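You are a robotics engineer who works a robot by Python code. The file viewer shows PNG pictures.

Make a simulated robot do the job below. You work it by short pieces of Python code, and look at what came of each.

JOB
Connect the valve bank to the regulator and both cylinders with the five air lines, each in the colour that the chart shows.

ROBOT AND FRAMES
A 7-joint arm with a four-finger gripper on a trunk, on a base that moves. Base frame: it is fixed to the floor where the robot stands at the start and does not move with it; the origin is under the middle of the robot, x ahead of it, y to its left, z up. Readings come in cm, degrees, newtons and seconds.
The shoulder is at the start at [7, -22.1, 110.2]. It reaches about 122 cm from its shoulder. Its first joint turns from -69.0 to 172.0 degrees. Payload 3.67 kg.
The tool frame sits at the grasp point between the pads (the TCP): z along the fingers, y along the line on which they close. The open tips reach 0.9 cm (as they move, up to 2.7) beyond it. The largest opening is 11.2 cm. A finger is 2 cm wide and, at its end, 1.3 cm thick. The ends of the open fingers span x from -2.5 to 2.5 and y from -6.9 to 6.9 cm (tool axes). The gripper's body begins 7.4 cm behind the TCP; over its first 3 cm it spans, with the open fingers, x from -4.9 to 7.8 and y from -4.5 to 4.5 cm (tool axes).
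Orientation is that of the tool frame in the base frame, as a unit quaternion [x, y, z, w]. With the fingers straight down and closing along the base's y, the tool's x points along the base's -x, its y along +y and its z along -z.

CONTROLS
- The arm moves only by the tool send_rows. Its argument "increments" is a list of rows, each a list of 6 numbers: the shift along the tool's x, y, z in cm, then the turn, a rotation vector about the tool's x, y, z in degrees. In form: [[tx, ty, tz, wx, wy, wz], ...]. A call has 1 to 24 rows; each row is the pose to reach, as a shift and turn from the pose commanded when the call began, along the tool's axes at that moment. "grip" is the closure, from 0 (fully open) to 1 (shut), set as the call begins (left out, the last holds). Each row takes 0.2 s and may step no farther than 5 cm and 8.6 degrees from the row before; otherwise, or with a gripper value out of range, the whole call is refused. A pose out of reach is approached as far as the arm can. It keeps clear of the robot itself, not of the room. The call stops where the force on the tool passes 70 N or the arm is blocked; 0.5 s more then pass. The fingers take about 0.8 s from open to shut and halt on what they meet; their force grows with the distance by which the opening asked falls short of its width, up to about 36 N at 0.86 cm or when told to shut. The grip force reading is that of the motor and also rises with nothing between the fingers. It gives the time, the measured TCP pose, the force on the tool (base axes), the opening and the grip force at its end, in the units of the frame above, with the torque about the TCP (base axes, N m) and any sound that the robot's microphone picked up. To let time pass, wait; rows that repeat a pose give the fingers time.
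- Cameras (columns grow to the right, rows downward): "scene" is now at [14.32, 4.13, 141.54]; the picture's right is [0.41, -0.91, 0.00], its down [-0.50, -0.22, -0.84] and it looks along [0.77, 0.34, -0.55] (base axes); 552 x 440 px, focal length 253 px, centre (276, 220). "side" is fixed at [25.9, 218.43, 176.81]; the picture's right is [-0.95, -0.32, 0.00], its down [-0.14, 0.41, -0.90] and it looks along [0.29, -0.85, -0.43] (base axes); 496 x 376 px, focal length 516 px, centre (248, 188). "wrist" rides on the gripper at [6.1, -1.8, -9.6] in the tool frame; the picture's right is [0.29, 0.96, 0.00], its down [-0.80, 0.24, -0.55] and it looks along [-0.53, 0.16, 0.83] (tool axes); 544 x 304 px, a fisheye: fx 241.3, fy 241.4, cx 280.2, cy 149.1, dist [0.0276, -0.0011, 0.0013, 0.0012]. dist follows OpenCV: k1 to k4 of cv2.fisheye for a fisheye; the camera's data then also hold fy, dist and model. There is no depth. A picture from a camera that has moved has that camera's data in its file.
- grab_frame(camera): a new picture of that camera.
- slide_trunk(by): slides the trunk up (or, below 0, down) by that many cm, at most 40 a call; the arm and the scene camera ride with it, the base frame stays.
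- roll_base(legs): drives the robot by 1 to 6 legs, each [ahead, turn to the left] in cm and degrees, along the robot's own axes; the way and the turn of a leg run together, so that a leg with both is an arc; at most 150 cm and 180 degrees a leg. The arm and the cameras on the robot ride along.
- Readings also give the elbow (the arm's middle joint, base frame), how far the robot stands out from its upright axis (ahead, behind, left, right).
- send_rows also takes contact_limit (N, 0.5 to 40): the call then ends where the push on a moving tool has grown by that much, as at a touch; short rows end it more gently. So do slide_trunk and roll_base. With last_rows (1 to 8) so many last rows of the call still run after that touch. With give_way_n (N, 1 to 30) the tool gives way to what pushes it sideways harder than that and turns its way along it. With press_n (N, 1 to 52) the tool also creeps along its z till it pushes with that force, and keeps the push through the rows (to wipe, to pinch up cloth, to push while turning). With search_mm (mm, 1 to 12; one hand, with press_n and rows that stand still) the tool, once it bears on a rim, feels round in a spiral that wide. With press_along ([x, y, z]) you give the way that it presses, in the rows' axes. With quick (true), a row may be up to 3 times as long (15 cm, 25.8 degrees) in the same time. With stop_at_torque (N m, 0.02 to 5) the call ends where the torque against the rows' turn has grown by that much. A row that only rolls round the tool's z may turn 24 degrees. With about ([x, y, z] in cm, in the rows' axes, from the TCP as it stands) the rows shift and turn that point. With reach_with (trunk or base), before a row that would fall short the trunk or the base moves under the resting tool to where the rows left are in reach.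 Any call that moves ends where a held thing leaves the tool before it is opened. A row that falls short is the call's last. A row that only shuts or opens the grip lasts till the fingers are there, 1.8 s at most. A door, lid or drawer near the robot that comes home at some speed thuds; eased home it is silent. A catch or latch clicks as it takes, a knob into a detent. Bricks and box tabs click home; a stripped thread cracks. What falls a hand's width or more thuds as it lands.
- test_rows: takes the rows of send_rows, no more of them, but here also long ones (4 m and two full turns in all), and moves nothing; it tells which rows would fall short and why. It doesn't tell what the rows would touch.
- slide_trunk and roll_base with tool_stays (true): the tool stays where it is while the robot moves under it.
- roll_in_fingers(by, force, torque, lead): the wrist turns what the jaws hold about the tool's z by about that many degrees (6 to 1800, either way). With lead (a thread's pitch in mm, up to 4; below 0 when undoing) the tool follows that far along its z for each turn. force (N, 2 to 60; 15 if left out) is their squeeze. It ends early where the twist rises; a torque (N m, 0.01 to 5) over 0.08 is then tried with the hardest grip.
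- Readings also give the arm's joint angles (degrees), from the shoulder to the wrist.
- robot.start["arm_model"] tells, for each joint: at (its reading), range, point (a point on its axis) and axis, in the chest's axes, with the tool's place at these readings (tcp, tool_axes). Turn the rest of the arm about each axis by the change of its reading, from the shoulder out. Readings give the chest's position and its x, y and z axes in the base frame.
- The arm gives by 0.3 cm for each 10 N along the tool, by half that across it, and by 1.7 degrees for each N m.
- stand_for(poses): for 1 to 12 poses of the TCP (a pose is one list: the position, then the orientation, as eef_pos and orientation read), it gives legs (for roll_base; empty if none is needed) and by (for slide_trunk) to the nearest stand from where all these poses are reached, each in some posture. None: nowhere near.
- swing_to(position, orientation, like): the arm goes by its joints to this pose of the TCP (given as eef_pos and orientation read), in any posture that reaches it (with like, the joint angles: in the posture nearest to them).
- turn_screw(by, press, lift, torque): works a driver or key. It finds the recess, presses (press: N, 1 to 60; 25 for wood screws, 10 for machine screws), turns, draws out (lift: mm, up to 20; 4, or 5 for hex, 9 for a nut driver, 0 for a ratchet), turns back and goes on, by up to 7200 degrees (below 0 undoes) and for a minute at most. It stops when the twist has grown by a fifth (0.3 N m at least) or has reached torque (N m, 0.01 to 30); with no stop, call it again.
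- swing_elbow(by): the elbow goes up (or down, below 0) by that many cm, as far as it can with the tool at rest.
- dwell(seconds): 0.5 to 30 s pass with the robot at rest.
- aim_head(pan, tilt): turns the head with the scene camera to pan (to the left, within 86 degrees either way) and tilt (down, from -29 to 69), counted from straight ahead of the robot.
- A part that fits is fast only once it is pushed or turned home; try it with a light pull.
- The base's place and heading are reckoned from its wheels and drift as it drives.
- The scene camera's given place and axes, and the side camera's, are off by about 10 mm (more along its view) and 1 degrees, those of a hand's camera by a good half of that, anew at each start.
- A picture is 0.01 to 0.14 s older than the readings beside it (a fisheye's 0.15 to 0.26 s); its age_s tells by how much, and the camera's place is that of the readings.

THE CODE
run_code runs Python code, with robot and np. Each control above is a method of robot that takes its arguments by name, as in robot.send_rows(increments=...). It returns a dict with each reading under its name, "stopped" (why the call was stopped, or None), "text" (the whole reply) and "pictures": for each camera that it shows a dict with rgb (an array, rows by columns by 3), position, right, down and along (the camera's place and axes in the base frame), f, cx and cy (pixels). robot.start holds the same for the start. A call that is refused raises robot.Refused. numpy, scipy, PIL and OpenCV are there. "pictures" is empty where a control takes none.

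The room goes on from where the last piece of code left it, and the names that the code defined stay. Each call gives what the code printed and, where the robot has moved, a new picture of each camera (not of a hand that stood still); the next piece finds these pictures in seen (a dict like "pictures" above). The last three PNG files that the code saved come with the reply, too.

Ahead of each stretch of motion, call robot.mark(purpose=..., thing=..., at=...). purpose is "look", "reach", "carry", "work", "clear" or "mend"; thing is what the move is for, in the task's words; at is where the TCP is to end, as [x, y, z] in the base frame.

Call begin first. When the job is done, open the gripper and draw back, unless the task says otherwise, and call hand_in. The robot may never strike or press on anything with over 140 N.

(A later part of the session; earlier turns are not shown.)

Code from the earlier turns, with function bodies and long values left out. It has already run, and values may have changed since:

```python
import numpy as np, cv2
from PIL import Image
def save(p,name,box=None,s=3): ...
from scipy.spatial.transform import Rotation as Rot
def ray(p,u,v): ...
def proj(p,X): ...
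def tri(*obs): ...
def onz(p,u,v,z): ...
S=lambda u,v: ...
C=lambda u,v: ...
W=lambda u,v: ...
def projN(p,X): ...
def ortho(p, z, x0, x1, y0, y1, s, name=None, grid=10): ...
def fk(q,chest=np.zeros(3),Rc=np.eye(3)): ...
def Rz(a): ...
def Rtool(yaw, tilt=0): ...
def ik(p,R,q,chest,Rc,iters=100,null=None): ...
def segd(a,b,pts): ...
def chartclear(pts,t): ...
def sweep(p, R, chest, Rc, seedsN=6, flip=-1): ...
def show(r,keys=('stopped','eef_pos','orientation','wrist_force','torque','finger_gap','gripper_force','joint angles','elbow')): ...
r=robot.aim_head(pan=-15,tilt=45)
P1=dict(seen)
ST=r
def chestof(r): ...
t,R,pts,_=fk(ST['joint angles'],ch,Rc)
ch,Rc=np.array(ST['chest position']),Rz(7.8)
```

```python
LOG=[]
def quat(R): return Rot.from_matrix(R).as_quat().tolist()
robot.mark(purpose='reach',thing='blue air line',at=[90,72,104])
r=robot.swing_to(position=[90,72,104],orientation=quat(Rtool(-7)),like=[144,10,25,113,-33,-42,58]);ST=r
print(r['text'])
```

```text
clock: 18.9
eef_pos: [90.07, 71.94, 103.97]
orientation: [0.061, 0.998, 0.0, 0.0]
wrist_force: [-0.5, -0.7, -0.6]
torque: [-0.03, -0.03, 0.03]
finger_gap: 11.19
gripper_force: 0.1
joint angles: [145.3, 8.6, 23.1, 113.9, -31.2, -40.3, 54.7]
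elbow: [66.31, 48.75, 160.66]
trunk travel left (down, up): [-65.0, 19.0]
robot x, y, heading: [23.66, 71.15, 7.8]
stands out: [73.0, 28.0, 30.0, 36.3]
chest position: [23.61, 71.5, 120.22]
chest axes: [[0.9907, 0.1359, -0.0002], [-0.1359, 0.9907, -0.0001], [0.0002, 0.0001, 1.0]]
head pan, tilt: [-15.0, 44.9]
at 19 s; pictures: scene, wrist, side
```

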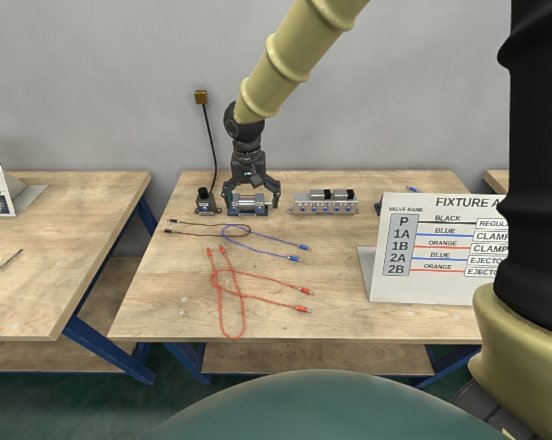

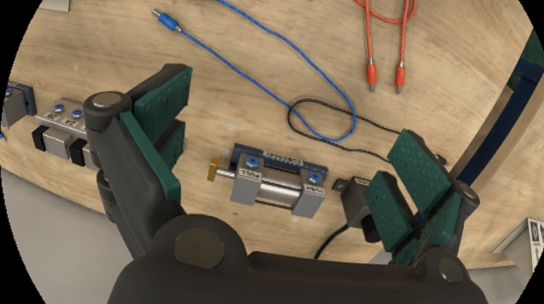

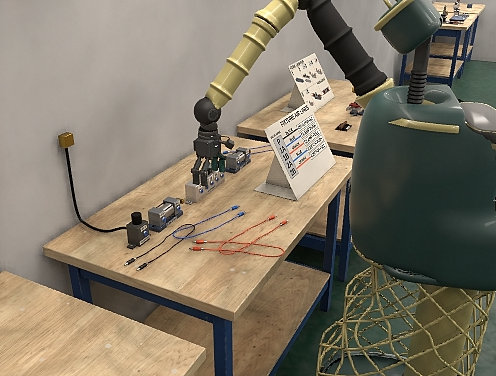

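```python
WV=[]  # wrist views: (picture, tcp pos, tcp R)
def snap(cam='wrist',n=4):
    ims=[]
    for i in range(n):
        g=robot.grab_frame(camera=cam)
        p=g['pictures'][cam] if 'pictures' in g else g
        ims.append(p['rgb'].astype(np.float32))
    p=dict(p);p['rgb']=np.clip(np.mean(ims,0),0,255).astype(np.uint8)
    return p
g=robot.grab_frame(camera='wrist');print({k:v for k,v in g.items() if k!='pictures'})
w=snap();sc=snap('scene');sd=snap('side')
print({k:v for k,v in w.items() if k!='rgb'})
WV.append((w,np.array(ST['eef_pos']),Rot.from_quat(ST['orientation']).as_matrix()))
SC0=sc;SD0=sd
def saver(p,name,box,s):
    im=p['rgb'][box[1]:box[3],box[0]:box[2]]
    im=cv2.resize(im,None,fx=s,fy=s,interpolation=cv2.INTER_LANCZOS4)[::-1,::-1]
    Image.fromarray(np.ascontiguousarray(im)).save(name)
saver(w,'a.png',(200,50,420,230),6)
saver(w,'b.png',(0,0,200,180),6)
save(sc,'c.png',(270,170,440,280),8)
```

```text
{'stopped': None, 'text': 'taken', 'taken': ''}
{'position': array([ 83.62,  70.95, 113.64]), 'right': array([-0.17,  0.99, -0.  ]), 'down': array([0.82, 0.14, 0.55]), 'along': array([ 0.54,  0.09, -0.83]), 'f': 241.3, 'cx': 280.2, 'cy': 149.1, 'fy': 241.4, 'dist': array([ 0.03, -0.  ,  0.  ,  0.  ]), 'model': 'fisheye', 'age_s': 0.199}
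at 19 s; pictures: a.png, b.png, c.png
```

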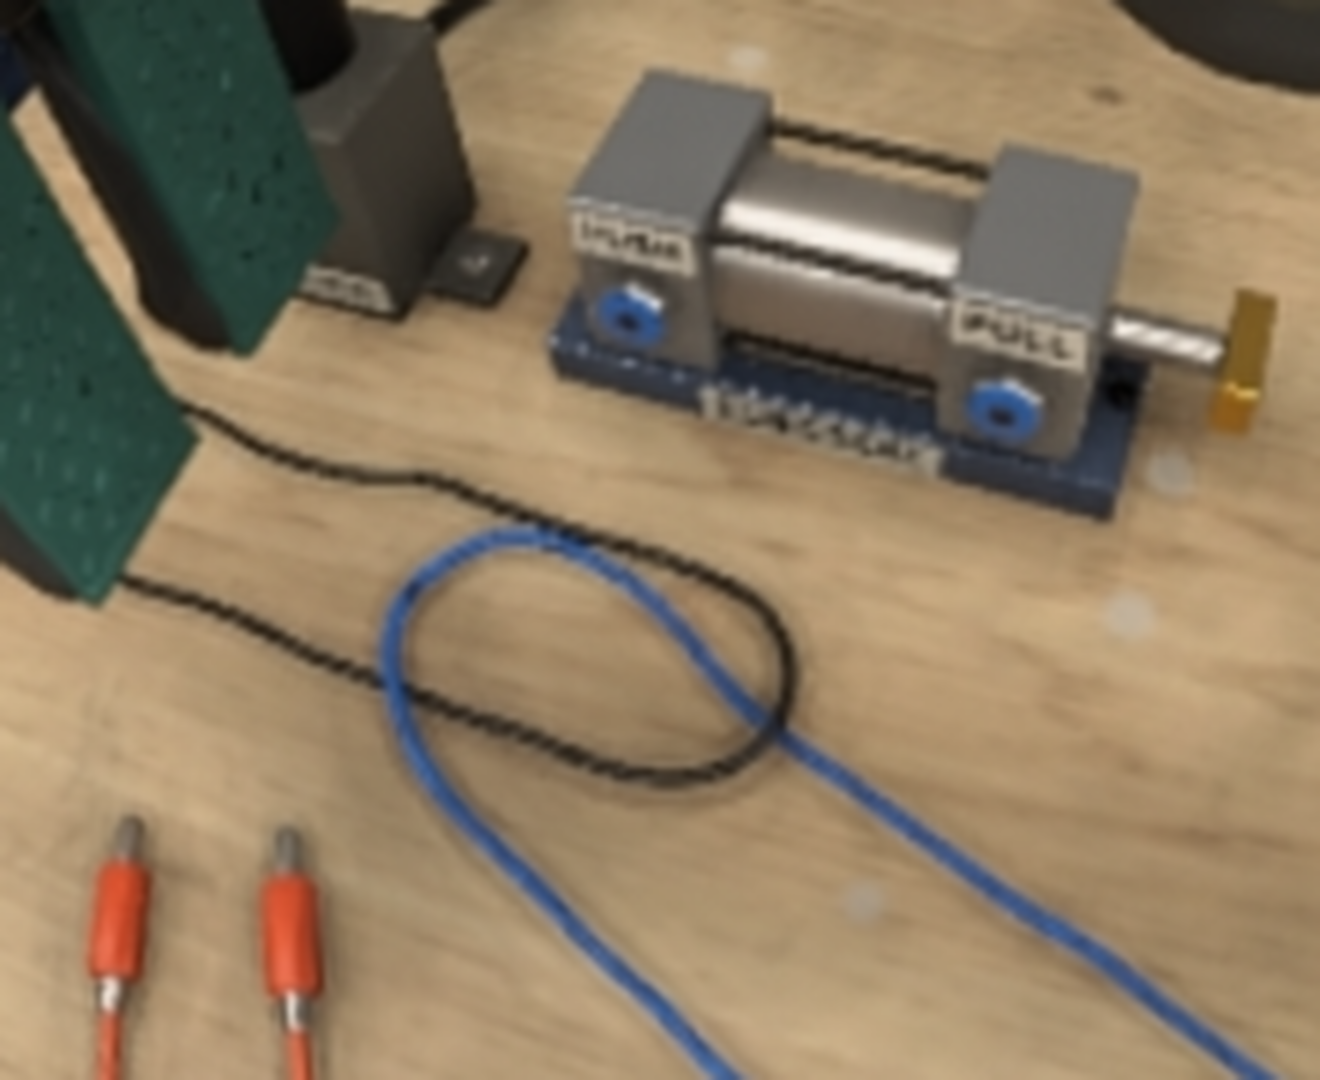

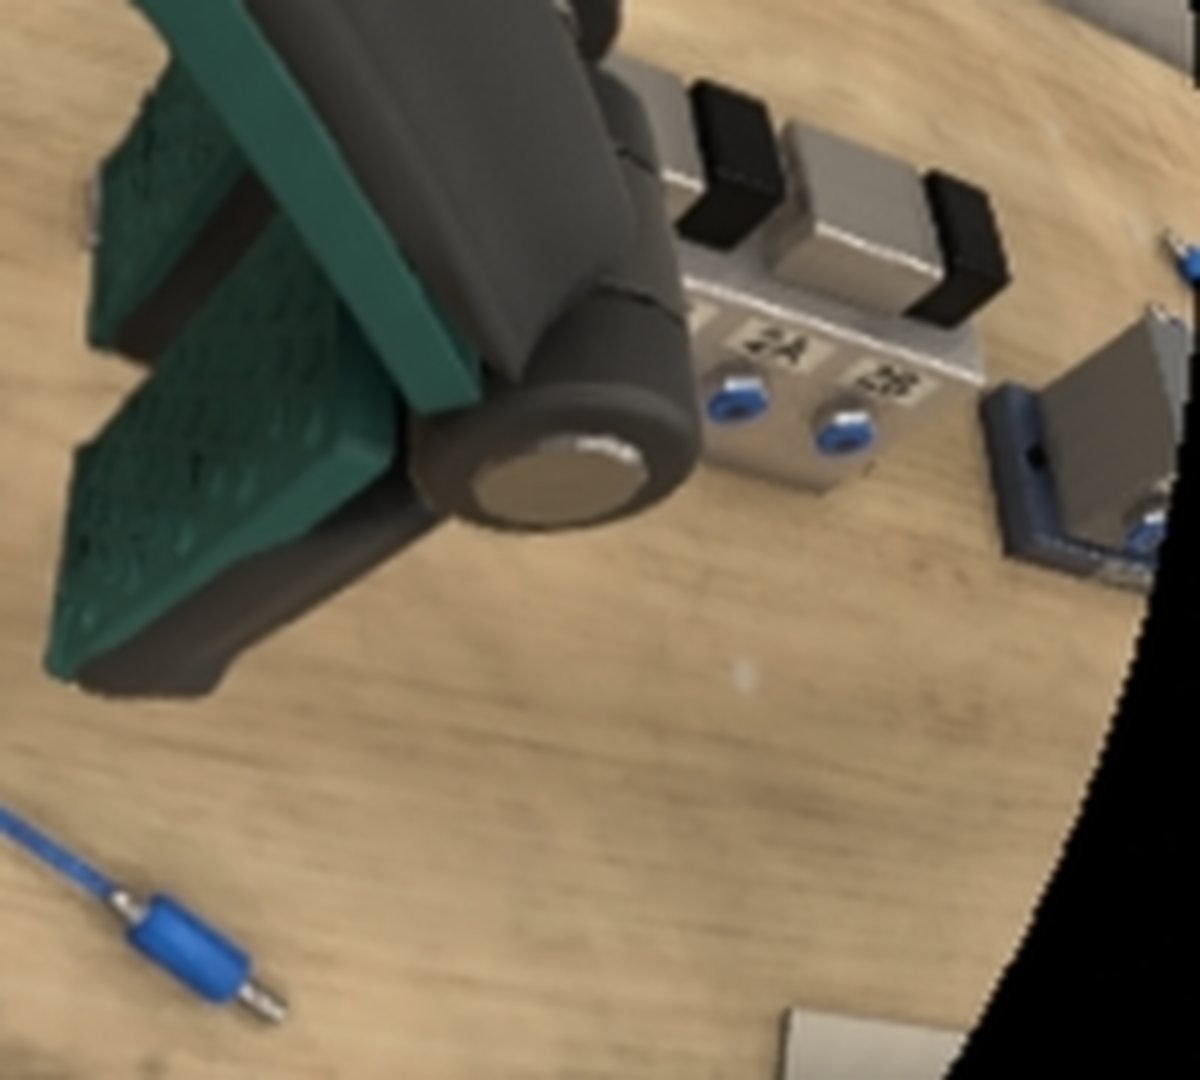

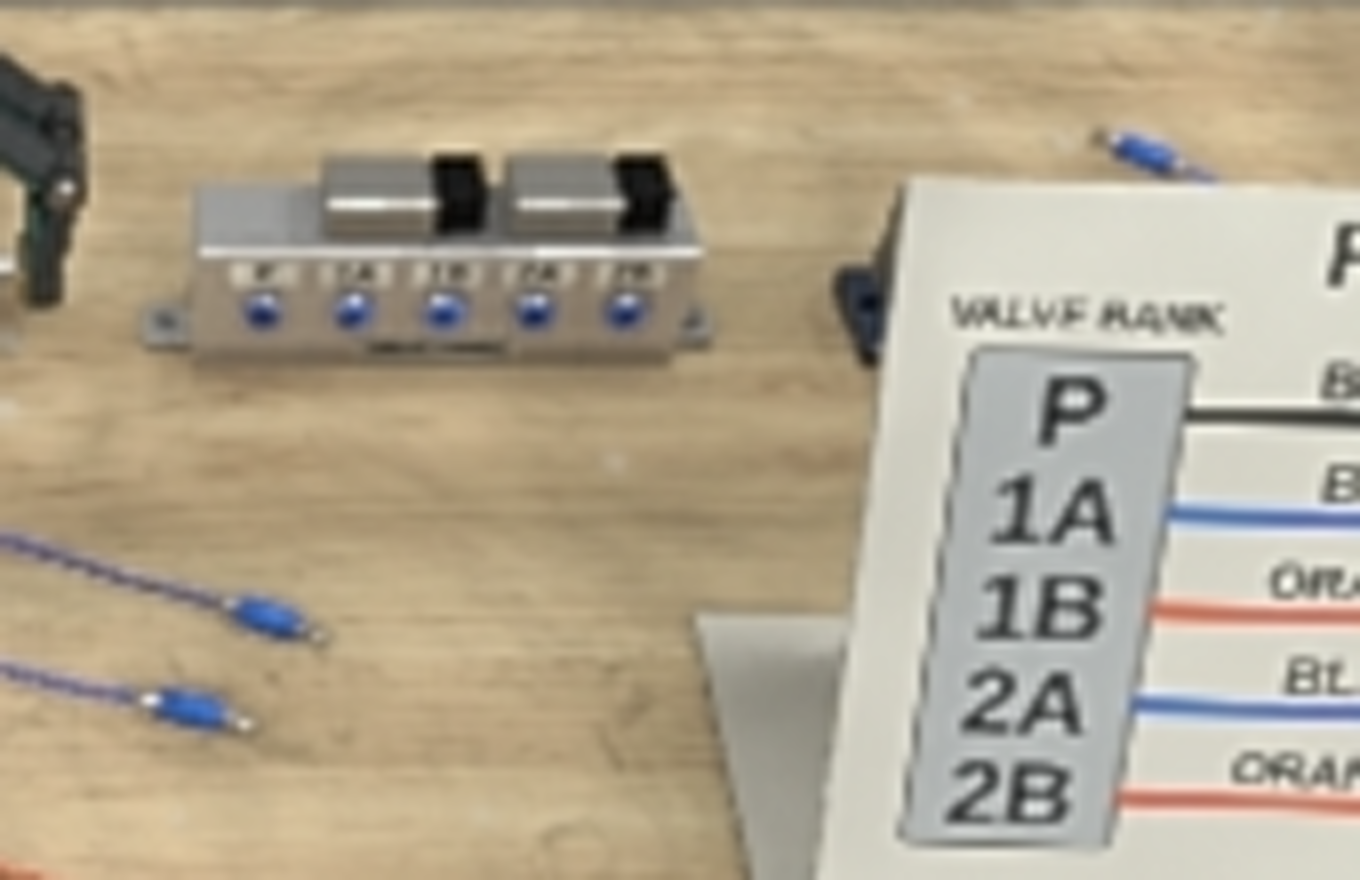

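```python
def un(u,v,box,s): return (box[2]-(u+.5)/s-.5+0, box[3]-(v+.5)/s-.5)
def us(u,v,box,s): return (box[0]+(u+.5)/s-.5, box[1]+(v+.5)/s-.5)
bA=(200,50,420,230);bB=(0,0,200,180);bC=(270,170,440,280);bS=(150,175,340,345)
Sd=lambda u,v:(SD0,100+u/5-.4,90+v/5-.4)
print('push',tri((w,*un(628,320,bA,6)),(P1['scene'],*us(588,240,bS,7))),tri((w,*un(628,320,bA,6)),Sd(320,647)))
print('pull',tri((w,*un(1001,413,bA,6)),(P1['scene'],*us(765,240,bS,7))),tri((w,*un(1001,413,bA,6)),Sd(395,592)))
print('2A',tri((w,*un(736,404,bB,6)),(sc,*us(535,313,bC,8))),tri((w,*un(736,404,bB,6)),Sd(585,445)))
print('2B',tri((w,*un(843,437,bB,6)),(sc,*us(625,313,bC,8))),tri((w,*un(843,437,bB,6)),Sd(610,426)))
print('blue',tri((w,*un(190,948,bB,6)),(sc,*us(268,618,bC,8))),tri((w,*un(190,948,bB,6)),Sd(676,588)))
print('orB',tri((w,*un(120,920,bA,6)),(P1['scene'],*us(414,546,bS,7))),tri((w,*un(120,920,bA,6)),Sd(484,795)))
ortho(w,86.7,75,110,50,95,30,'a.png',5);
# rectify the label of the cylinder
def facing(p,c,yaw,wd,ht,s):
    ex=Rz(yaw)@np.array([0,-1.,0]);a=np.arange(-wd/2,wd/2,1/s);b=np.arange(ht/2,-ht/2,-1/s)
    B,A=np.meshgrid(b,a,indexing='ij');X=np.array(c)+A[...,None]*ex+B[...,None]*np.array([0,0,1.])
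    uv=projN(p,X).astype(np.float32)
    return cv2.remap(np.ascontiguousarray(p['rgb']),uv[...,0],uv[...,1],cv2.INTER_LANCZOS4)
Image.fromarray(facing(w,[104.5,72.5,89],-7,18,9,50)).save('b.png')
```

```text
push (array([98.07, 76.93, 95.46]), [0.05, 0.05]) (array([104.  ,  79.1 ,  89.36]), [0.89, 0.89])
pull (array([96.97, 69.83, 95.67]), [0.83, 0.83]) (array([102.38,  70.61,  89.83]), [0.8, 0.8])
2A (array([100.18,  41.92,  88.12]), [1.24, 1.24]) (array([96.34, 49.18, 93.5 ]), [0.55, 0.55])
2B (array([99.57, 37.97, 88.2 ]), [1.24, 1.24]) (array([94.9 , 47.83, 94.86]), [0.39, 0.39])
blue (array([86.88, 57.08, 86.1 ]), [1.19, 1.19]) (array([86.1 , 58.94, 87.67]), [0.26, 0.26])
orB (array([87.9 , 85.69, 87.7 ]), [0.2, 0.2]) (array([88.59, 87.12, 85.79]), [0.28, 0.28])
at 19 s; pictures: a.png, b.png
```

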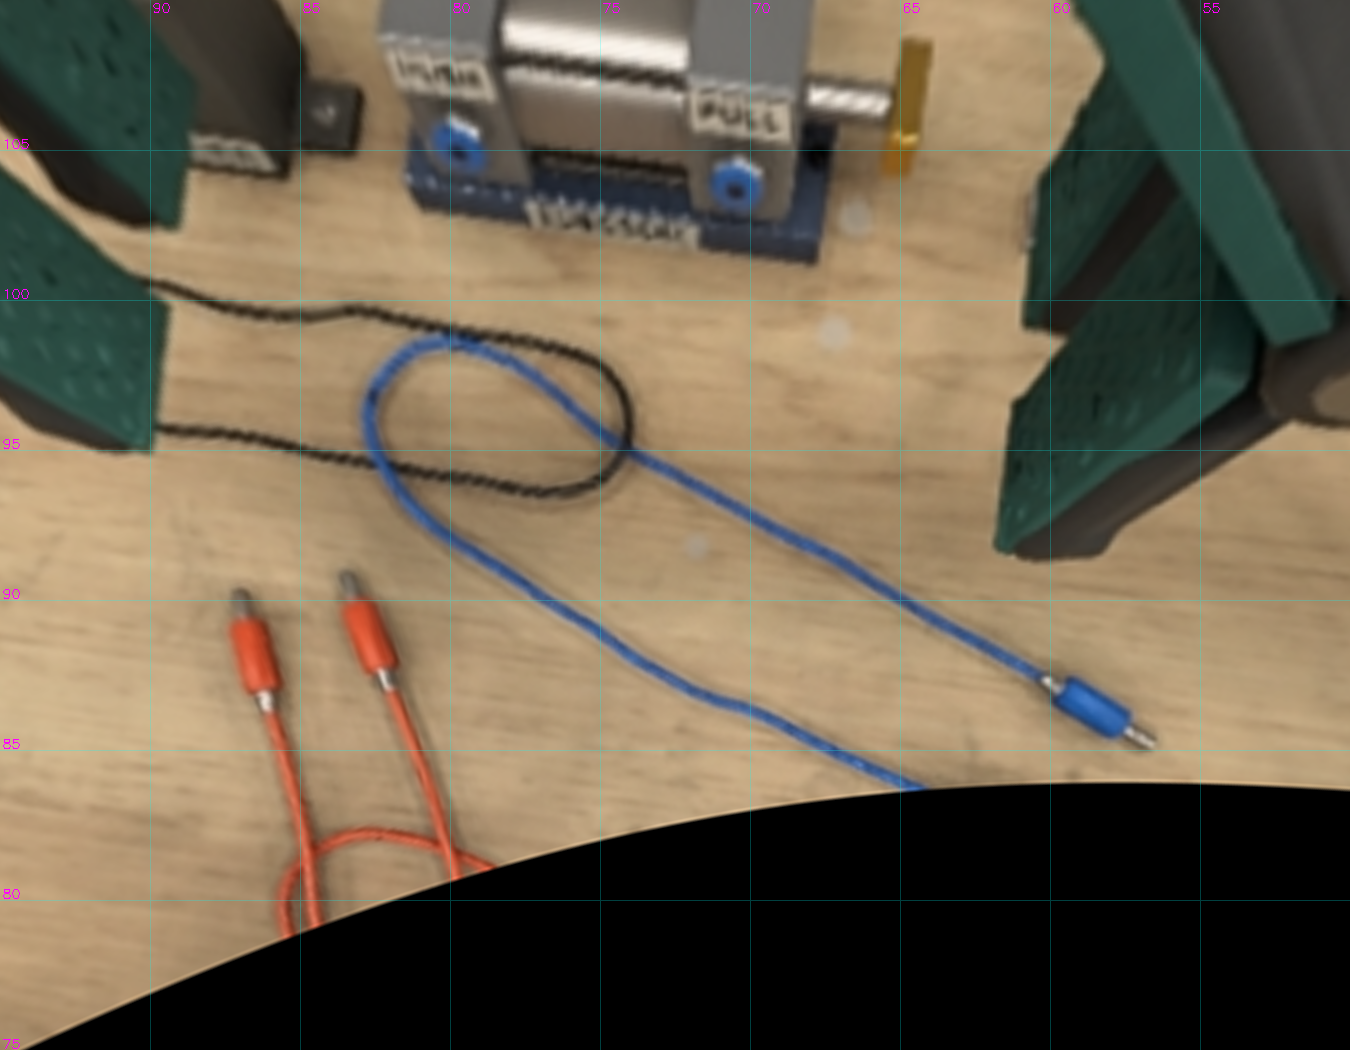

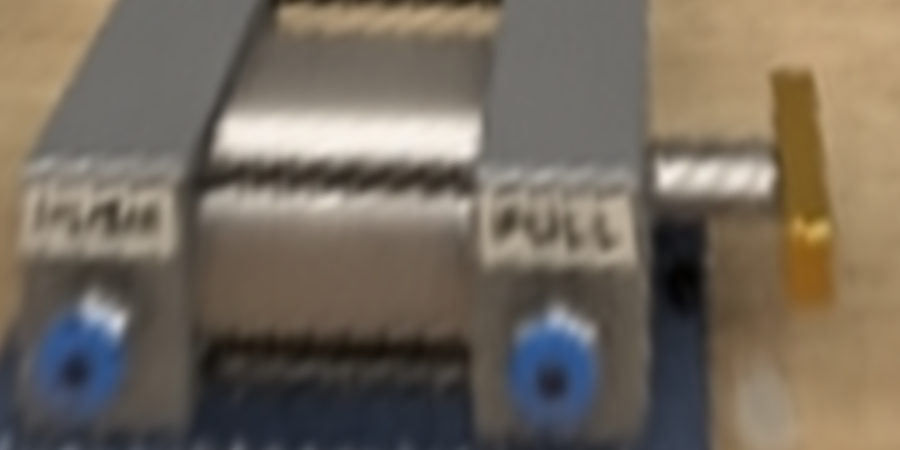

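```python
from scipy.spatial.transform import Slerp
from scipy.interpolate import PchipInterpolator
def cur(): return np.array(ST['eef_pos'],float),Rot.from_quat(ST['orientation']).as_matrix()
def yawof(R): return np.degrees(np.arctan2(-R[1,0],-R[0,0]))
def torows(poses):
    p0,Rr=cur()
    return [np.r_[Rr.T@(p-p0),np.degrees(Rot.from_matrix(Rr.T@R).as_rotvec())].round(4).tolist() for p,R in poses]
def path(wps,vmax=4.0,wmax=7.8,n=None,ease=True):
    # wps: list of (x,y,z,yaw[,tilt]); smooth path from the present pose
    p0,Rr=cur();y0=yawof(Rr)
    t0=np.degrees(np.arcsin(np.clip(-Rr[2,0],-1,1)))
    K=np.array([np.r_[p0,y0,t0]]+[np.r_[w,np.zeros(5-len(w))] for w in wps],float)
    cost=lambda D:np.maximum(np.linalg.norm(D[:,:3],axis=1)/vmax,np.linalg.norm(D[:,3:],axis=1)/wmax)
    s=np.r_[0,np.cumsum(np.maximum(cost(np.diff(K,axis=0)),1e-3))]
    f=PchipInterpolator(s,K);D=f(np.linspace(0,s[-1],400))
    c=np.r_[0,np.cumsum(cost(np.diff(D,axis=0)))];L=c[-1]
    if n is None: n=int(np.ceil(L))+(2 if ease else 0)
    v=np.ones(n)
    if ease and n>=4: v[0]=v[-1]=.35;v[1]=v[-2]=.75
    u=np.cumsum(v)/v.sum()*L
    Q=np.array([np.interp(u,c,D[:,i]) for i in range(5)]).T
    return [(q[:3],Rtool(q[3],q[4])) for q in Q]
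def send(poses,quiet=False,**kw):
    global ST
    r=robot.send_rows(increments=torows(poses),**kw);ST=r
    ch,Rc=np.array(r['chest position']),Rz(r['robot x, y, heading'][2])
    t,_,pts,_=fk(r['joint angles'],ch,Rc)
    p,R=cur()
    if not quiet:
        extra=[l for l in r['text'].split('\n') if l.split(':')[0] not in('clock','eef_pos','orientation','wrist_force','torque','finger_gap','gripper_force','joint angles','elbow','trunk travel left (down, up)','robot x, y, heading','stands out','chest position','chest axes','head pan, tilt')]
        print('t',r['clock'],'pos',p,'yaw %.1f'%yawof(R),'z',R[:,2].round(3).tolist(),'F',r['wrist_force'],'T',r['torque'],'gap',r['finger_gap'],r['gripper_force'],'\n   q',r['joint angles'],'elb',r['elbow'],'chest z',ch[2],'chart',np.round(chartclear(pts,t),1),'stopped',r['stopped'],extra)
    return r
def test(poses):
    print(robot.test_rows(increments=torows(poses))['text'])
def view(n=3):
    w=snap('wrist',n);p,R=cur();WV.append((w,p,R));return w
ps=path([(87.2,60,94.5,-118.4)]);print(len(ps));test(ps)
robot.mark(purpose='reach',thing='blue air line plug',at=[87.2,60,88.8])
send(ps,grip=0.66)
w=view();saver(w,'a.png',(0,0,544,304),2.5)
```

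```text
17
every row is in reach
t 22.8 pos [87.12 60.02 94.55] yaw -118.4 z [-0.001, 0.002, -1.0] F [0.7, 0.3, -0.1] T [0.0, 0.04, -0.03] gap 3.85 0.0 
   q [144.1, -4.6, -0.1, 122.7, 10.5, -21.6, 119.0] elb [65.82, 59.02, 160.03] chest z 120.17 chart [19.9 19.4] stopped None ["joints allow a turn about the tool's z of: [60.0, -360.0]"]
at 23 s; pictures: scene, wrist, side, a.png
```

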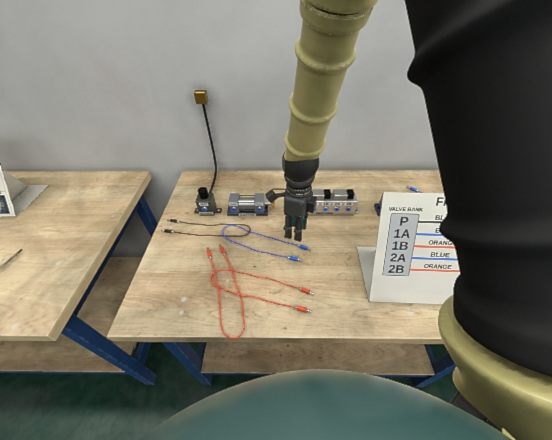

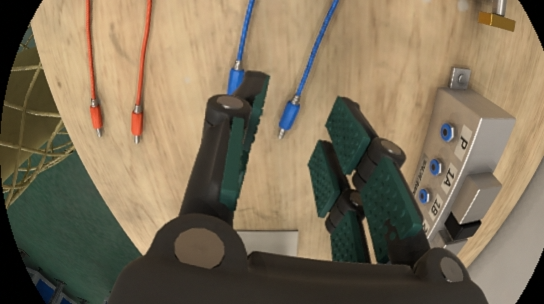

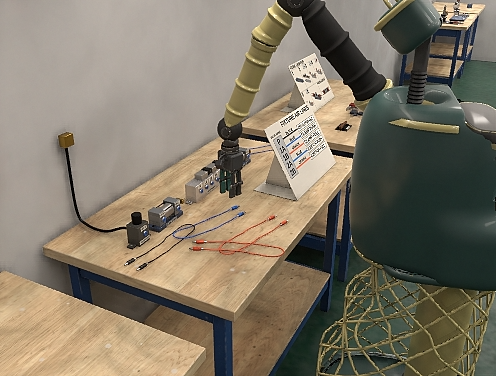

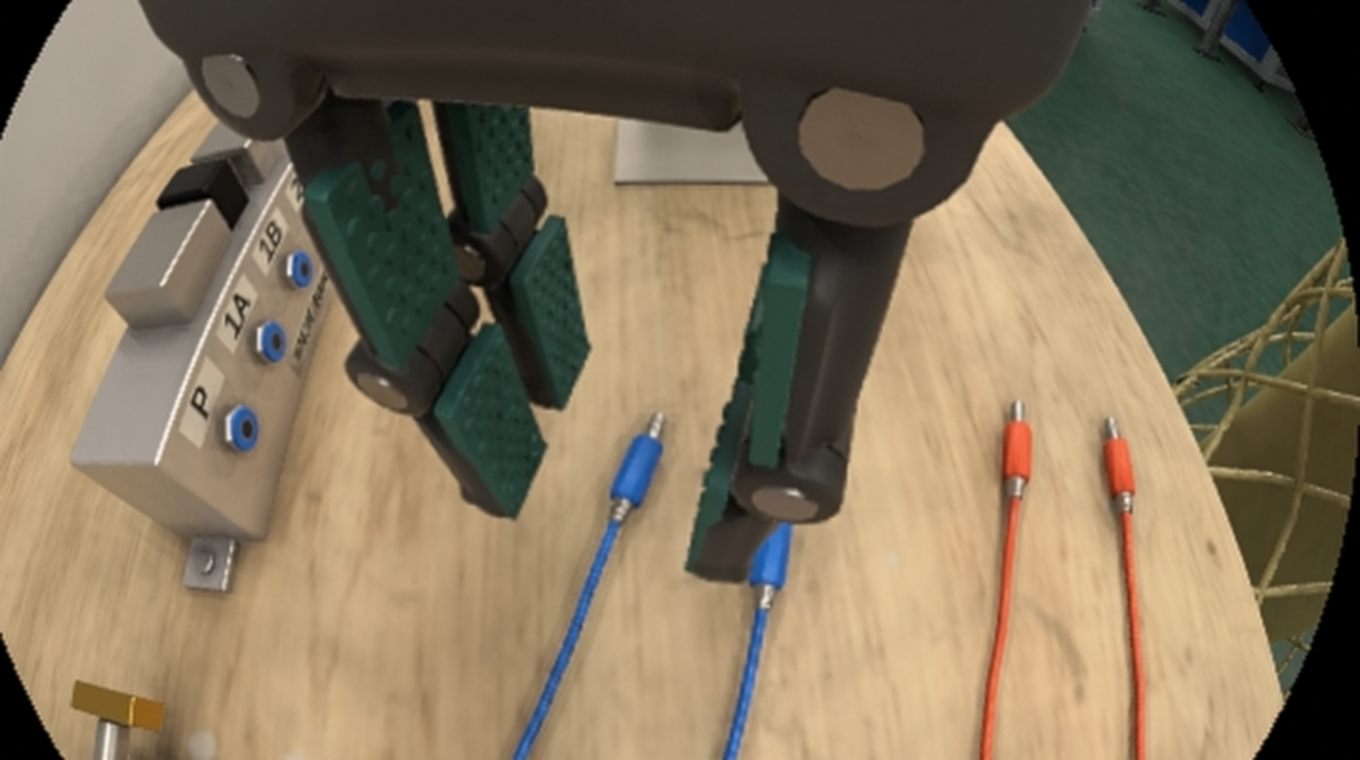

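```python
a=ortho(WV[0][0],86,70,108,42,80,20,None,0);b=ortho(WV[1][0],86,70,108,42,80,20,None,0)
Image.fromarray(np.hstack([a,b])).save('a.png')
saver(WV[1][0],'b.png',(200,60,400,240),6)
saver(WV[1][0],'c.png',(380,0,544,220),5)
```

```text
at 23 s; pictures: a.png, b.png, c.png
```

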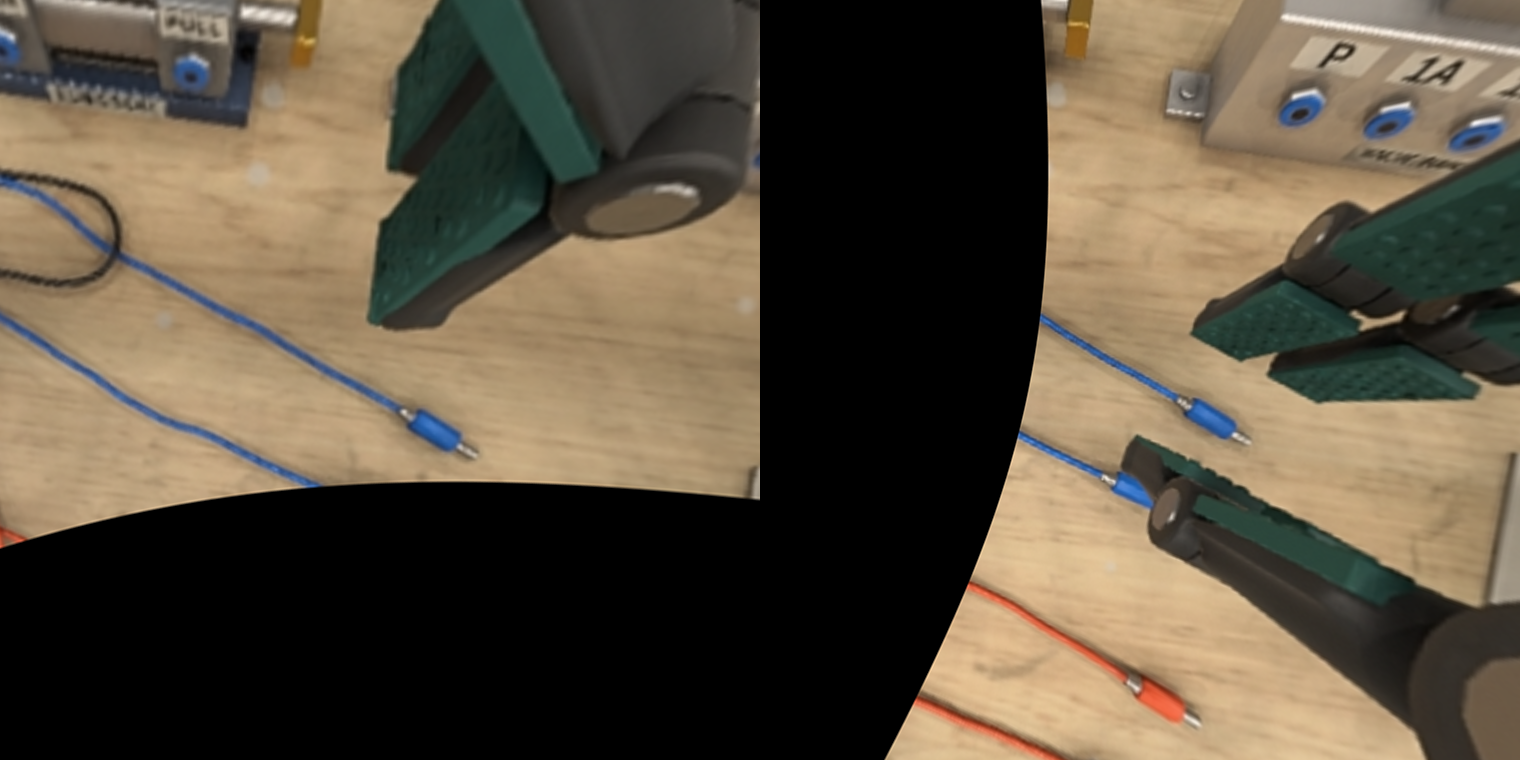

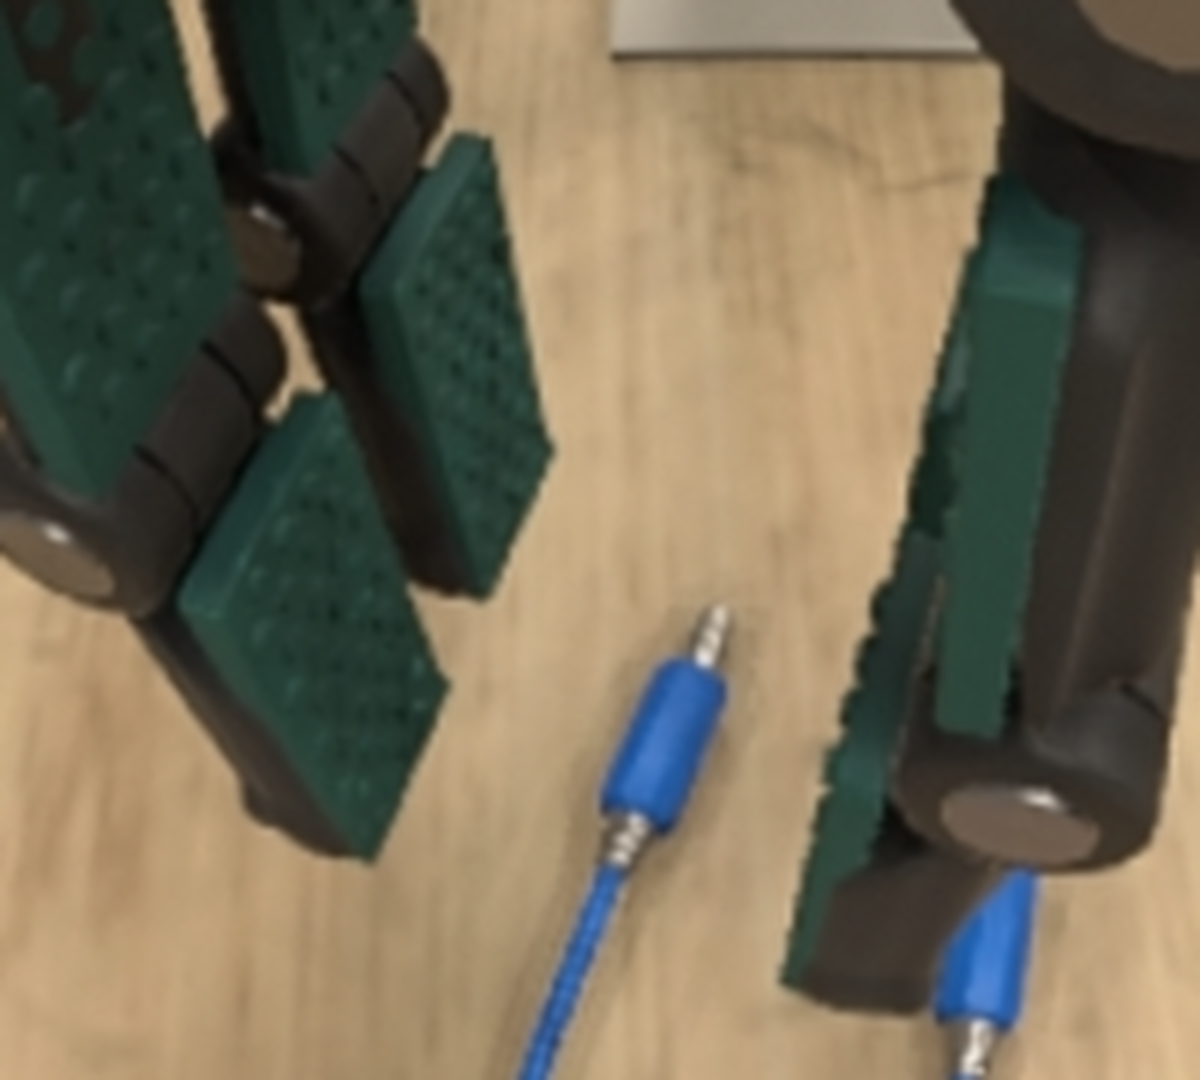

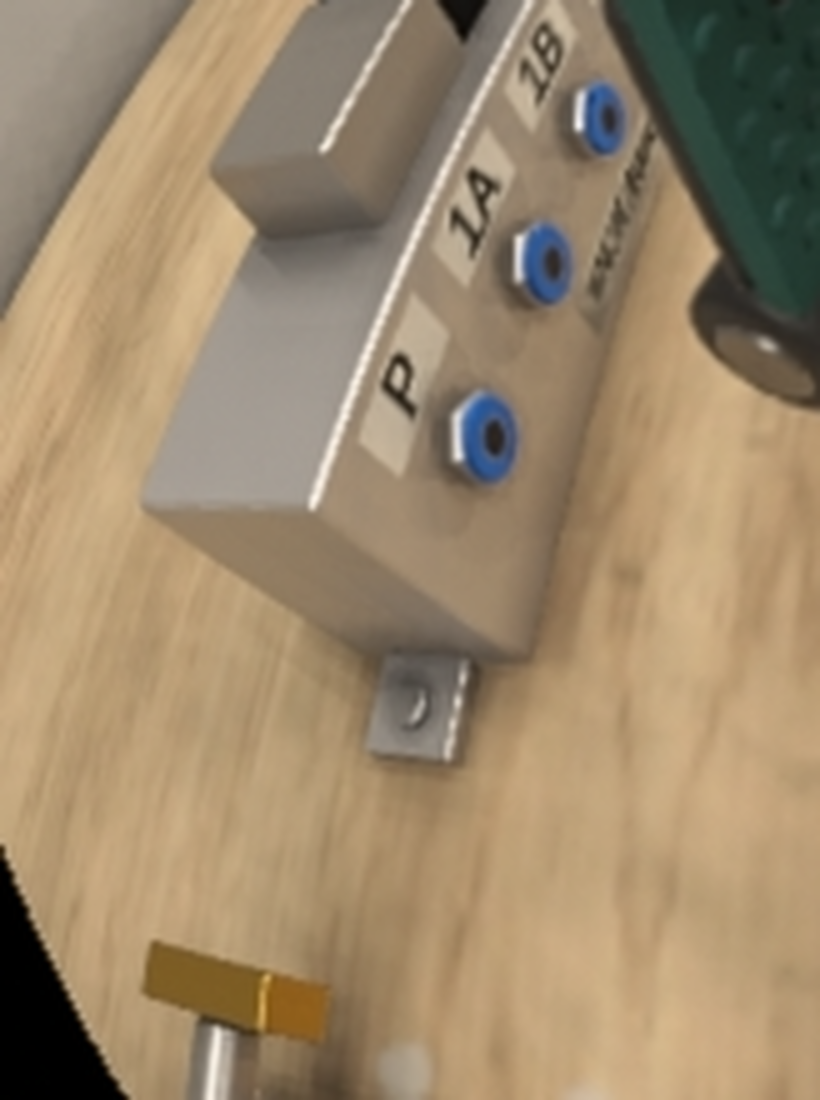

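```python
from scipy.optimize import least_squares
def corr(p,c):
    # c: dx,dy,dz (cm, camera axes), rx,ry,rz (deg)
    A=np.array([p['right'],p['down'],p['along']]).T
    U,_,Vt=np.linalg.svd(A);A=U@Vt
    B=A@Rot.from_rotvec(np.radians(c[3:6])).as_matrix()
    q=dict(p);q['position']=p['position']+A@c[:3];q['right'],q['down'],q['along']=B.T
    return q
b1=(200,60,400,240);c1=(380,0,544,220)
# finger corners: view, index of x, side, pixel
FC=[(0,-2,1,un(338,215,bA,6)),(0,-1,1,un(245,355,bA,6)),(0,1,1,un(198,438,bA,6)),(0,2,1,un(95,605,bA,6)),
    (0,-1,-1,un(88,345,bB,6)),(0,1,-1,un(75,450,bB,6)),(0,2,-1,un(45,665,bB,6)),
    (1,-2,1,un(553,452,b1,6)),(1,-1,1,un(485,602,b1,6)),(1,1,1,un(450,685,b1,6)),(1,2,1,un(372,863,b1,6)),(1,2,-1,un(781,981,b1,6))]
GAP={0:11.19,1:3.85}
# point tracks: name -> [(view,u,v)], height above the bench or None
TR={'spotA':([(0,*un(1170,472,bA,6)),(1,*un(403,1072,c1,5))],0),
    'bluebody':([(0,*un(190,949,bB,6)),(1,*un(664,744,b1,6))],.62),
    'bluetip':([(0,*un(281,1011,bB,6)),(1,*un(720,612,b1,6))],.62),
    'blueferr':([(0,*un(124,906,bB,6)),(1,*un(623,843,b1,6))],.62),
    'foot':([(0,*un(787,1011,bB,6)),(1,*un(612,52,b1,6))],None),
    'brass':([(0,*un(1244,433,bA,6)),(1,*un(323,1042,c1,5))],None)}
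def bundle(verbose=True,zb_prior=None):
    names=list(TR)
    def unpack(x): return x[:6],x[6],x[7:12],x[12:12+3*len(names)].reshape(-1,3),x[12+3*len(names):].reshape(-1,6)
    def res(x):
        c,zb,f,X,E=unpack(x);cams=[corr(v[0],c) for v in WV];o=[c[:3]/np.array([.4,.4,.6]),c[3:]/.6,[(f[0]-2.5)/.08,(f[1]-.5)/.08,(f[2]-.9)/.08,(f[3]-2.65)/.1,f[4]/.06]]
        for vi,ix,sg,uv in FC:
            _,p,R=WV[vi];T=np.array([np.sign(ix)*(f[0] if abs(ix)==2 else f[1]),sg*(GAP[vi]/2+f[4]),f[2] if GAP[vi]>10 else f[3]])
            o.append((projN(cams[vi],p+R@T)-uv)/1.0)
        cams=[corr(cm,e) for cm,e in zip(cams,E)]
        o.append((E/np.array([.03,.03,.03,.06,.06,.06])).ravel())
        for n,Xi in zip(names,X):
            for vi,u,v in TR[n][0]: o.append((projN(cams[vi],Xi)-[u,v])/.5)
            if TR[n][1] is not None: o.append([(Xi[2]-zb-TR[n][1])/.03])
            elif len(TR[n][0])<2: o.append([(Xi[2]-89)/5])
        if zb_prior: o.append([(zb-zb_prior[0])/zb_prior[1]])
        return np.concatenate([np.ravel(k) for k in o])
    X0=[]
    for n in names:
        ob=TR[n][0]
        X0.append(onz(corr(WV[ob[0][0]][0],CAL),ob[0][1],ob[0][2],ZB+TR[n][1]) if TR[n][1] is not None else (tri(*[(corr(WV[v][0],CAL),a,b) for v,a,b in ob])[0] if len(ob)>1 else onz(corr(WV[ob[0][0]][0],CAL),ob[0][1],ob[0][2],89)))
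    x0=np.r_[CAL,ZB,2.5,.5,.9,2.65,0,np.ravel(X0),np.zeros(6*len(WV))]
    s=least_squares(res,x0,loss='soft_l1')
    c,zb,f,X,E=unpack(s.x);sd=np.sqrt(np.diag(np.linalg.inv(s.jac.T@s.jac)))
    if verbose:
        print('cal',c,'+-',sd[:6],'zb %.2f +-%.2f'%(zb,sd[6]),'f',f,'cost',round(s.cost,1))
        for i,(n,Xi) in enumerate(zip(names,X)):
            if not n.startswith('_'): print(' ',n,Xi,sd[12+3*i:15+3*i],[ (vi,(projN(corr(corr(WV[vi][0],c),E[vi]),Xi)-[u,v]).round(1).tolist()) for vi,u,v in TR[n][0]])
    return c,zb,dict(zip(names,X)),s
CAL=np.zeros(6);ZB=86.
CAL,ZB,PTS,s=bundle()
print(s.fun[11:11+24].round(1))
a=ortho(corr(WV[0][0],CAL),ZB,78,106,42,72,25,None,0);b=ortho(corr(WV[1][0],CAL),ZB,78,106,42,72,25,None,0)
Image.fromarray(np.hstack([a,(a//2+b//2)])).save('a.png')
```

```text
cal [-0.51  0.12 -0.15  0.48 -0.1   0.24] +- [0.11 0.12 0.22 0.35 0.32 0.3 ] zb 83.49 +-0.71 f [ 2.44  0.51  1.01  2.4  -0.04] cost 46.3
  spotA [105.08  65.28  83.49] [0.62 0.16 0.71] [(0, [-0.6, 1.1]), (1, [-0.4, -0.2])]
  bluebody [86.49 56.81 84.11] [0.08 0.3  0.71] [(0, [-0.1, -0.0]), (1, [-0.0, -0.1])]
  bluetip [85.16 54.65 84.11] [0.11 0.37 0.71] [(0, [0.3, -0.2]), (1, [0.2, 0.2])]
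  blueferr [87.38 58.31 84.11] [0.08 0.26 0.71] [(0, [-0.6, 0.2]), (1, [-0.2, -0.2])]
  foot [84.39 38.77 83.24] [0.21 1.01 0.95] [(0, [0.3, -0.4]), (1, [0.4, 0.2])]
  brass [102.12  65.12  89.04] [0.85 0.16 0.97] [(0, [3.1, -0.5]), (1, [0.3, 0.3])]
[-4.1 -0.4 -5.1  0.1 -4.9  0.5 -6.   0.5 -0.4  0.9 -0.8  1.1 -1.   0.8  2.6 -0.2  2.5 -0.3  3.  -1.   2.9 -1.4  4.  -2. ]
at 23 s; pictures: a.png
```

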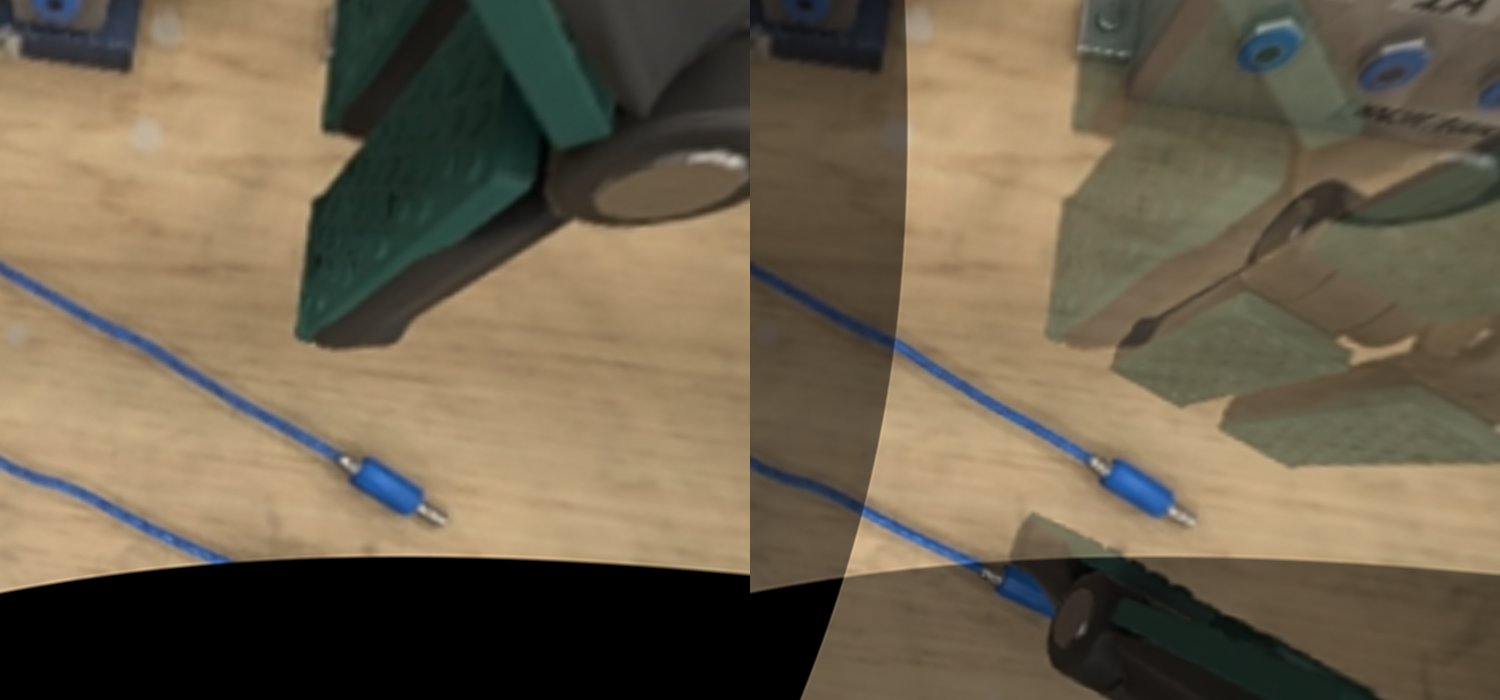

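```python
WV.append((P1['wrist'],np.array([53.56,116.17,132.77]),Rtool(7.8)))
def blob(p,uv,col,rad=12):
    im=p['rgb'].astype(float);u,v=uv
    r,g,b=im[...,0],im[...,1],im[...,2]
    m={'blue':b-r-20,'orange':r-g-70}[col]
    Y,X=np.mgrid[:im.shape[0],:im.shape[1]]
    for _ in range(3):
        wt=np.clip(m/30,0,1)*((X-u)**2+(Y-v)**2<rad**2);u,v=(wt*X).sum()/wt.sum(),(wt*Y).sum()/wt.sum()
    return u,v
bP=(0,0,200,200);full=(0,0,544,304)
TR['bluebody'][0].append((2,*us(402,478,bP,6)))
TR['orA1']=([(1,*un(1017,451,full,2.5)),(2,*us(452,212,bP,6))],.62)
TR['orA2']=([(1,*un(1119,464,full,2.5)),(2,*us(495,118,bP,6))],.62)
TR['P']=([(1,*un(495,438,c1,5)),(2,*us(343,715,bP,6))],None)
TR['1A']=([(1,*un(552,264,c1,5)),(2,*us(296,687,bP,6))],None)
TR['1B']=([(1,*un(608,119,c1,5)),(2,*us(251,657,bP,6))],None)
TR['2A']=([(0,*un(736,404,bB,6)),(2,*us(209,629,bP,6))],None)
TR['2B']=([(0,*un(843,437,bB,6)),(2,*us(168,601,bP,6))],None)
TR['foot'][0].append((2,*us(211,366,bP,6)))
del TR['brass']
FCall=FC
FC=[f for f in FCall if f[0]==1]
CAL,ZB,PTS,s=bundle()
print(s.fun[11:11+2*len(FC)].round(1))
# back-project the finger corners on the planes of their known x
for vi,ix,sg,uv in FCall:
    o,d=ray(corr(WV[vi][0],CAL),*uv);_,p,R=WV[vi];o=R.T@(o-p);d=R.T@d
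    x=np.sign(ix)*(2.5 if abs(ix)==2 else .5);print(vi,ix,sg,o+d*(x-o[0])/d[0])
```

```text
cal [-0.44 -0.17 -0.27 -0.12  0.12 -0.04] +- [0.06 0.08 0.17 0.21 0.13 0.15] zb 83.93 +-0.23 f [ 2.46  0.5   0.9   2.65 -0.01] cost 7.0
  spotA [104.78  65.5   83.92] [0.15 0.1  0.23] [(0, [-0.4, -0.0]), (1, [0.0, -0.2])]
  bluebody [86.61 57.08 84.54] [0.07 0.09 0.23] [(0, [-0.1, 0.3]), (1, [-0.2, 0.0]), (2, [0.1, 0.2])]
  bluetip [85.32 54.95 84.54] [0.07 0.1  0.23] [(0, [0.3, 0.1]), (1, [-0.0, 0.2])]
  blueferr [87.49 58.57 84.54] [0.07 0.09 0.23] [(0, [-0.5, 0.6]), (1, [-0.4, -0.2])]
  foot [84.67 39.67 84.04] [0.1  0.35 0.37] [(0, [0.0, -0.0]), (1, [0.0, -0.0]), (2, [-0.1, -0.0])]
  orA1 [71.35 59.8  84.55] [0.12 0.1  0.23] [(1, [0.1, -0.0]), (2, [0.1, -0.1])]
  orA2 [66.21 61.8  84.55] [0.15 0.1  0.23] [(1, [0.1, -0.2]), (2, [-0.2, -0.4])]
  P [100.21  55.01  88.37] [0.75 0.7  0.98] [(1, [0.0, -0.0]), (2, [-0.0, -0.2])]
  1A [99.01 52.02 89.25] [1.03 1.33 1.38] [(1, [-0.0, 0.0]), (2, [0.0, 0.0])]
  1B [99.07 47.39 88.44] [0.78 1.3  1.09] [(1, [0.0, 0.1]), (2, [0.5, -0.0])]
  2A [99.13 42.55 87.89] [0.59 1.01 0.96] [(0, [-0.0, -0.0]), (2, [0.0, 0.0])]
  2B [98.62 38.44 87.79] [0.54 1.07 0.9 ] [(0, [-0.0, -0.0]), (2, [0.1, 0.0])]
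[ 0.3 -0.3  0.1  0.   0.4  0.1  0.3  0.2  1.8 -0.4]
0 -2 1 [-2.5   6.26  1.39]
0 -1 1 [-0.5   6.37  1.53]
0 1 1 [0.5  6.46 1.73]
0 2 1 [2.5  6.74 2.04]
0 -1 -1 [-0.5  -5.6   1.39]
0 1 -1 [ 0.5  -5.63  1.54]
0 2 -1 [ 2.5  -5.63  1.56]
1 -2 1 [-2.5   1.92  2.67]
1 -1 1 [-0.5   1.91  2.66]
1 1 1 [0.5  1.89 2.64]
1 2 1 [2.5  1.85 2.53]
1 2 -1 [ 2.5  -2.02  2.35]
at 23 s; pictures: none, as the robot has not moved
```

```python
def fitf(x):
    c=x[:6];f=x[6:];o=[c[:3]/np.array([.4,.4,.6]),c[3:]/.6,[(f[0]-2.5)/.3,(f[1]-.5)/.3,(f[2]-.9)/.3,(f[3]-2.65)/.3,f[4]/.2,f[5]/.2]]
    for vi,ix,sg,uv in FCall:
        _,p,R=WV[vi];T=np.array([np.sign(ix)*(f[0] if abs(ix)==2 else f[1]),sg*(GAP[vi]/2+f[4+vi]),f[2+vi]])
        o.append((projN(corr(WV[vi][0],c),p+R@T)-uv)/.7)
    return np.concatenate([np.ravel(k) for k in o])
s=least_squares(fitf,np.r_[np.zeros(6),2.5,.5,.9,2.65,0,0]);print(s.x,s.cost);print(s.fun[12:].round(1))
print(np.sqrt(np.diag(np.linalg.inv(s.jac.T@s.jac))))
for i in (0,1):
    w_,p,R=WV[i];print(R.T@(w_['position']-p),R.T@w_['right'],R.T@w_['along'])
saver(WV[0][0],'a.png',(340,110,490,270),7)
saver(WV[0][0],'b.png',(70,40,220,200),7)
```

```text
[ 0.04  0.29 -1.13  1.35 -2.51  0.16  2.64  0.55  1.31  2.65  0.61  0.01] 86.31361185175004
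[-0.3 -0.2 -2.4  0.1 -2.3  0.5 -4.7  0.1 -1.1 -0.6 -2.2  0.3 -3.9  1.4  3.3  0.9  2.1  0.4  2.4 -0.9  1.  -2.   7.  -0.3]
[0.13 0.15 0.35 0.46 0.45 0.17 0.07 0.02 0.2  0.21 0.14 0.05]
[ 6.28 -1.77 -9.67] [0.29 0.96 0.  ] [-0.53  0.16  0.83]
[ 5.93 -2.05 -9.62] [ 0.29  0.96 -0.  ] [-0.53  0.16  0.83]
at 23 s; pictures: a.png, b.png
```

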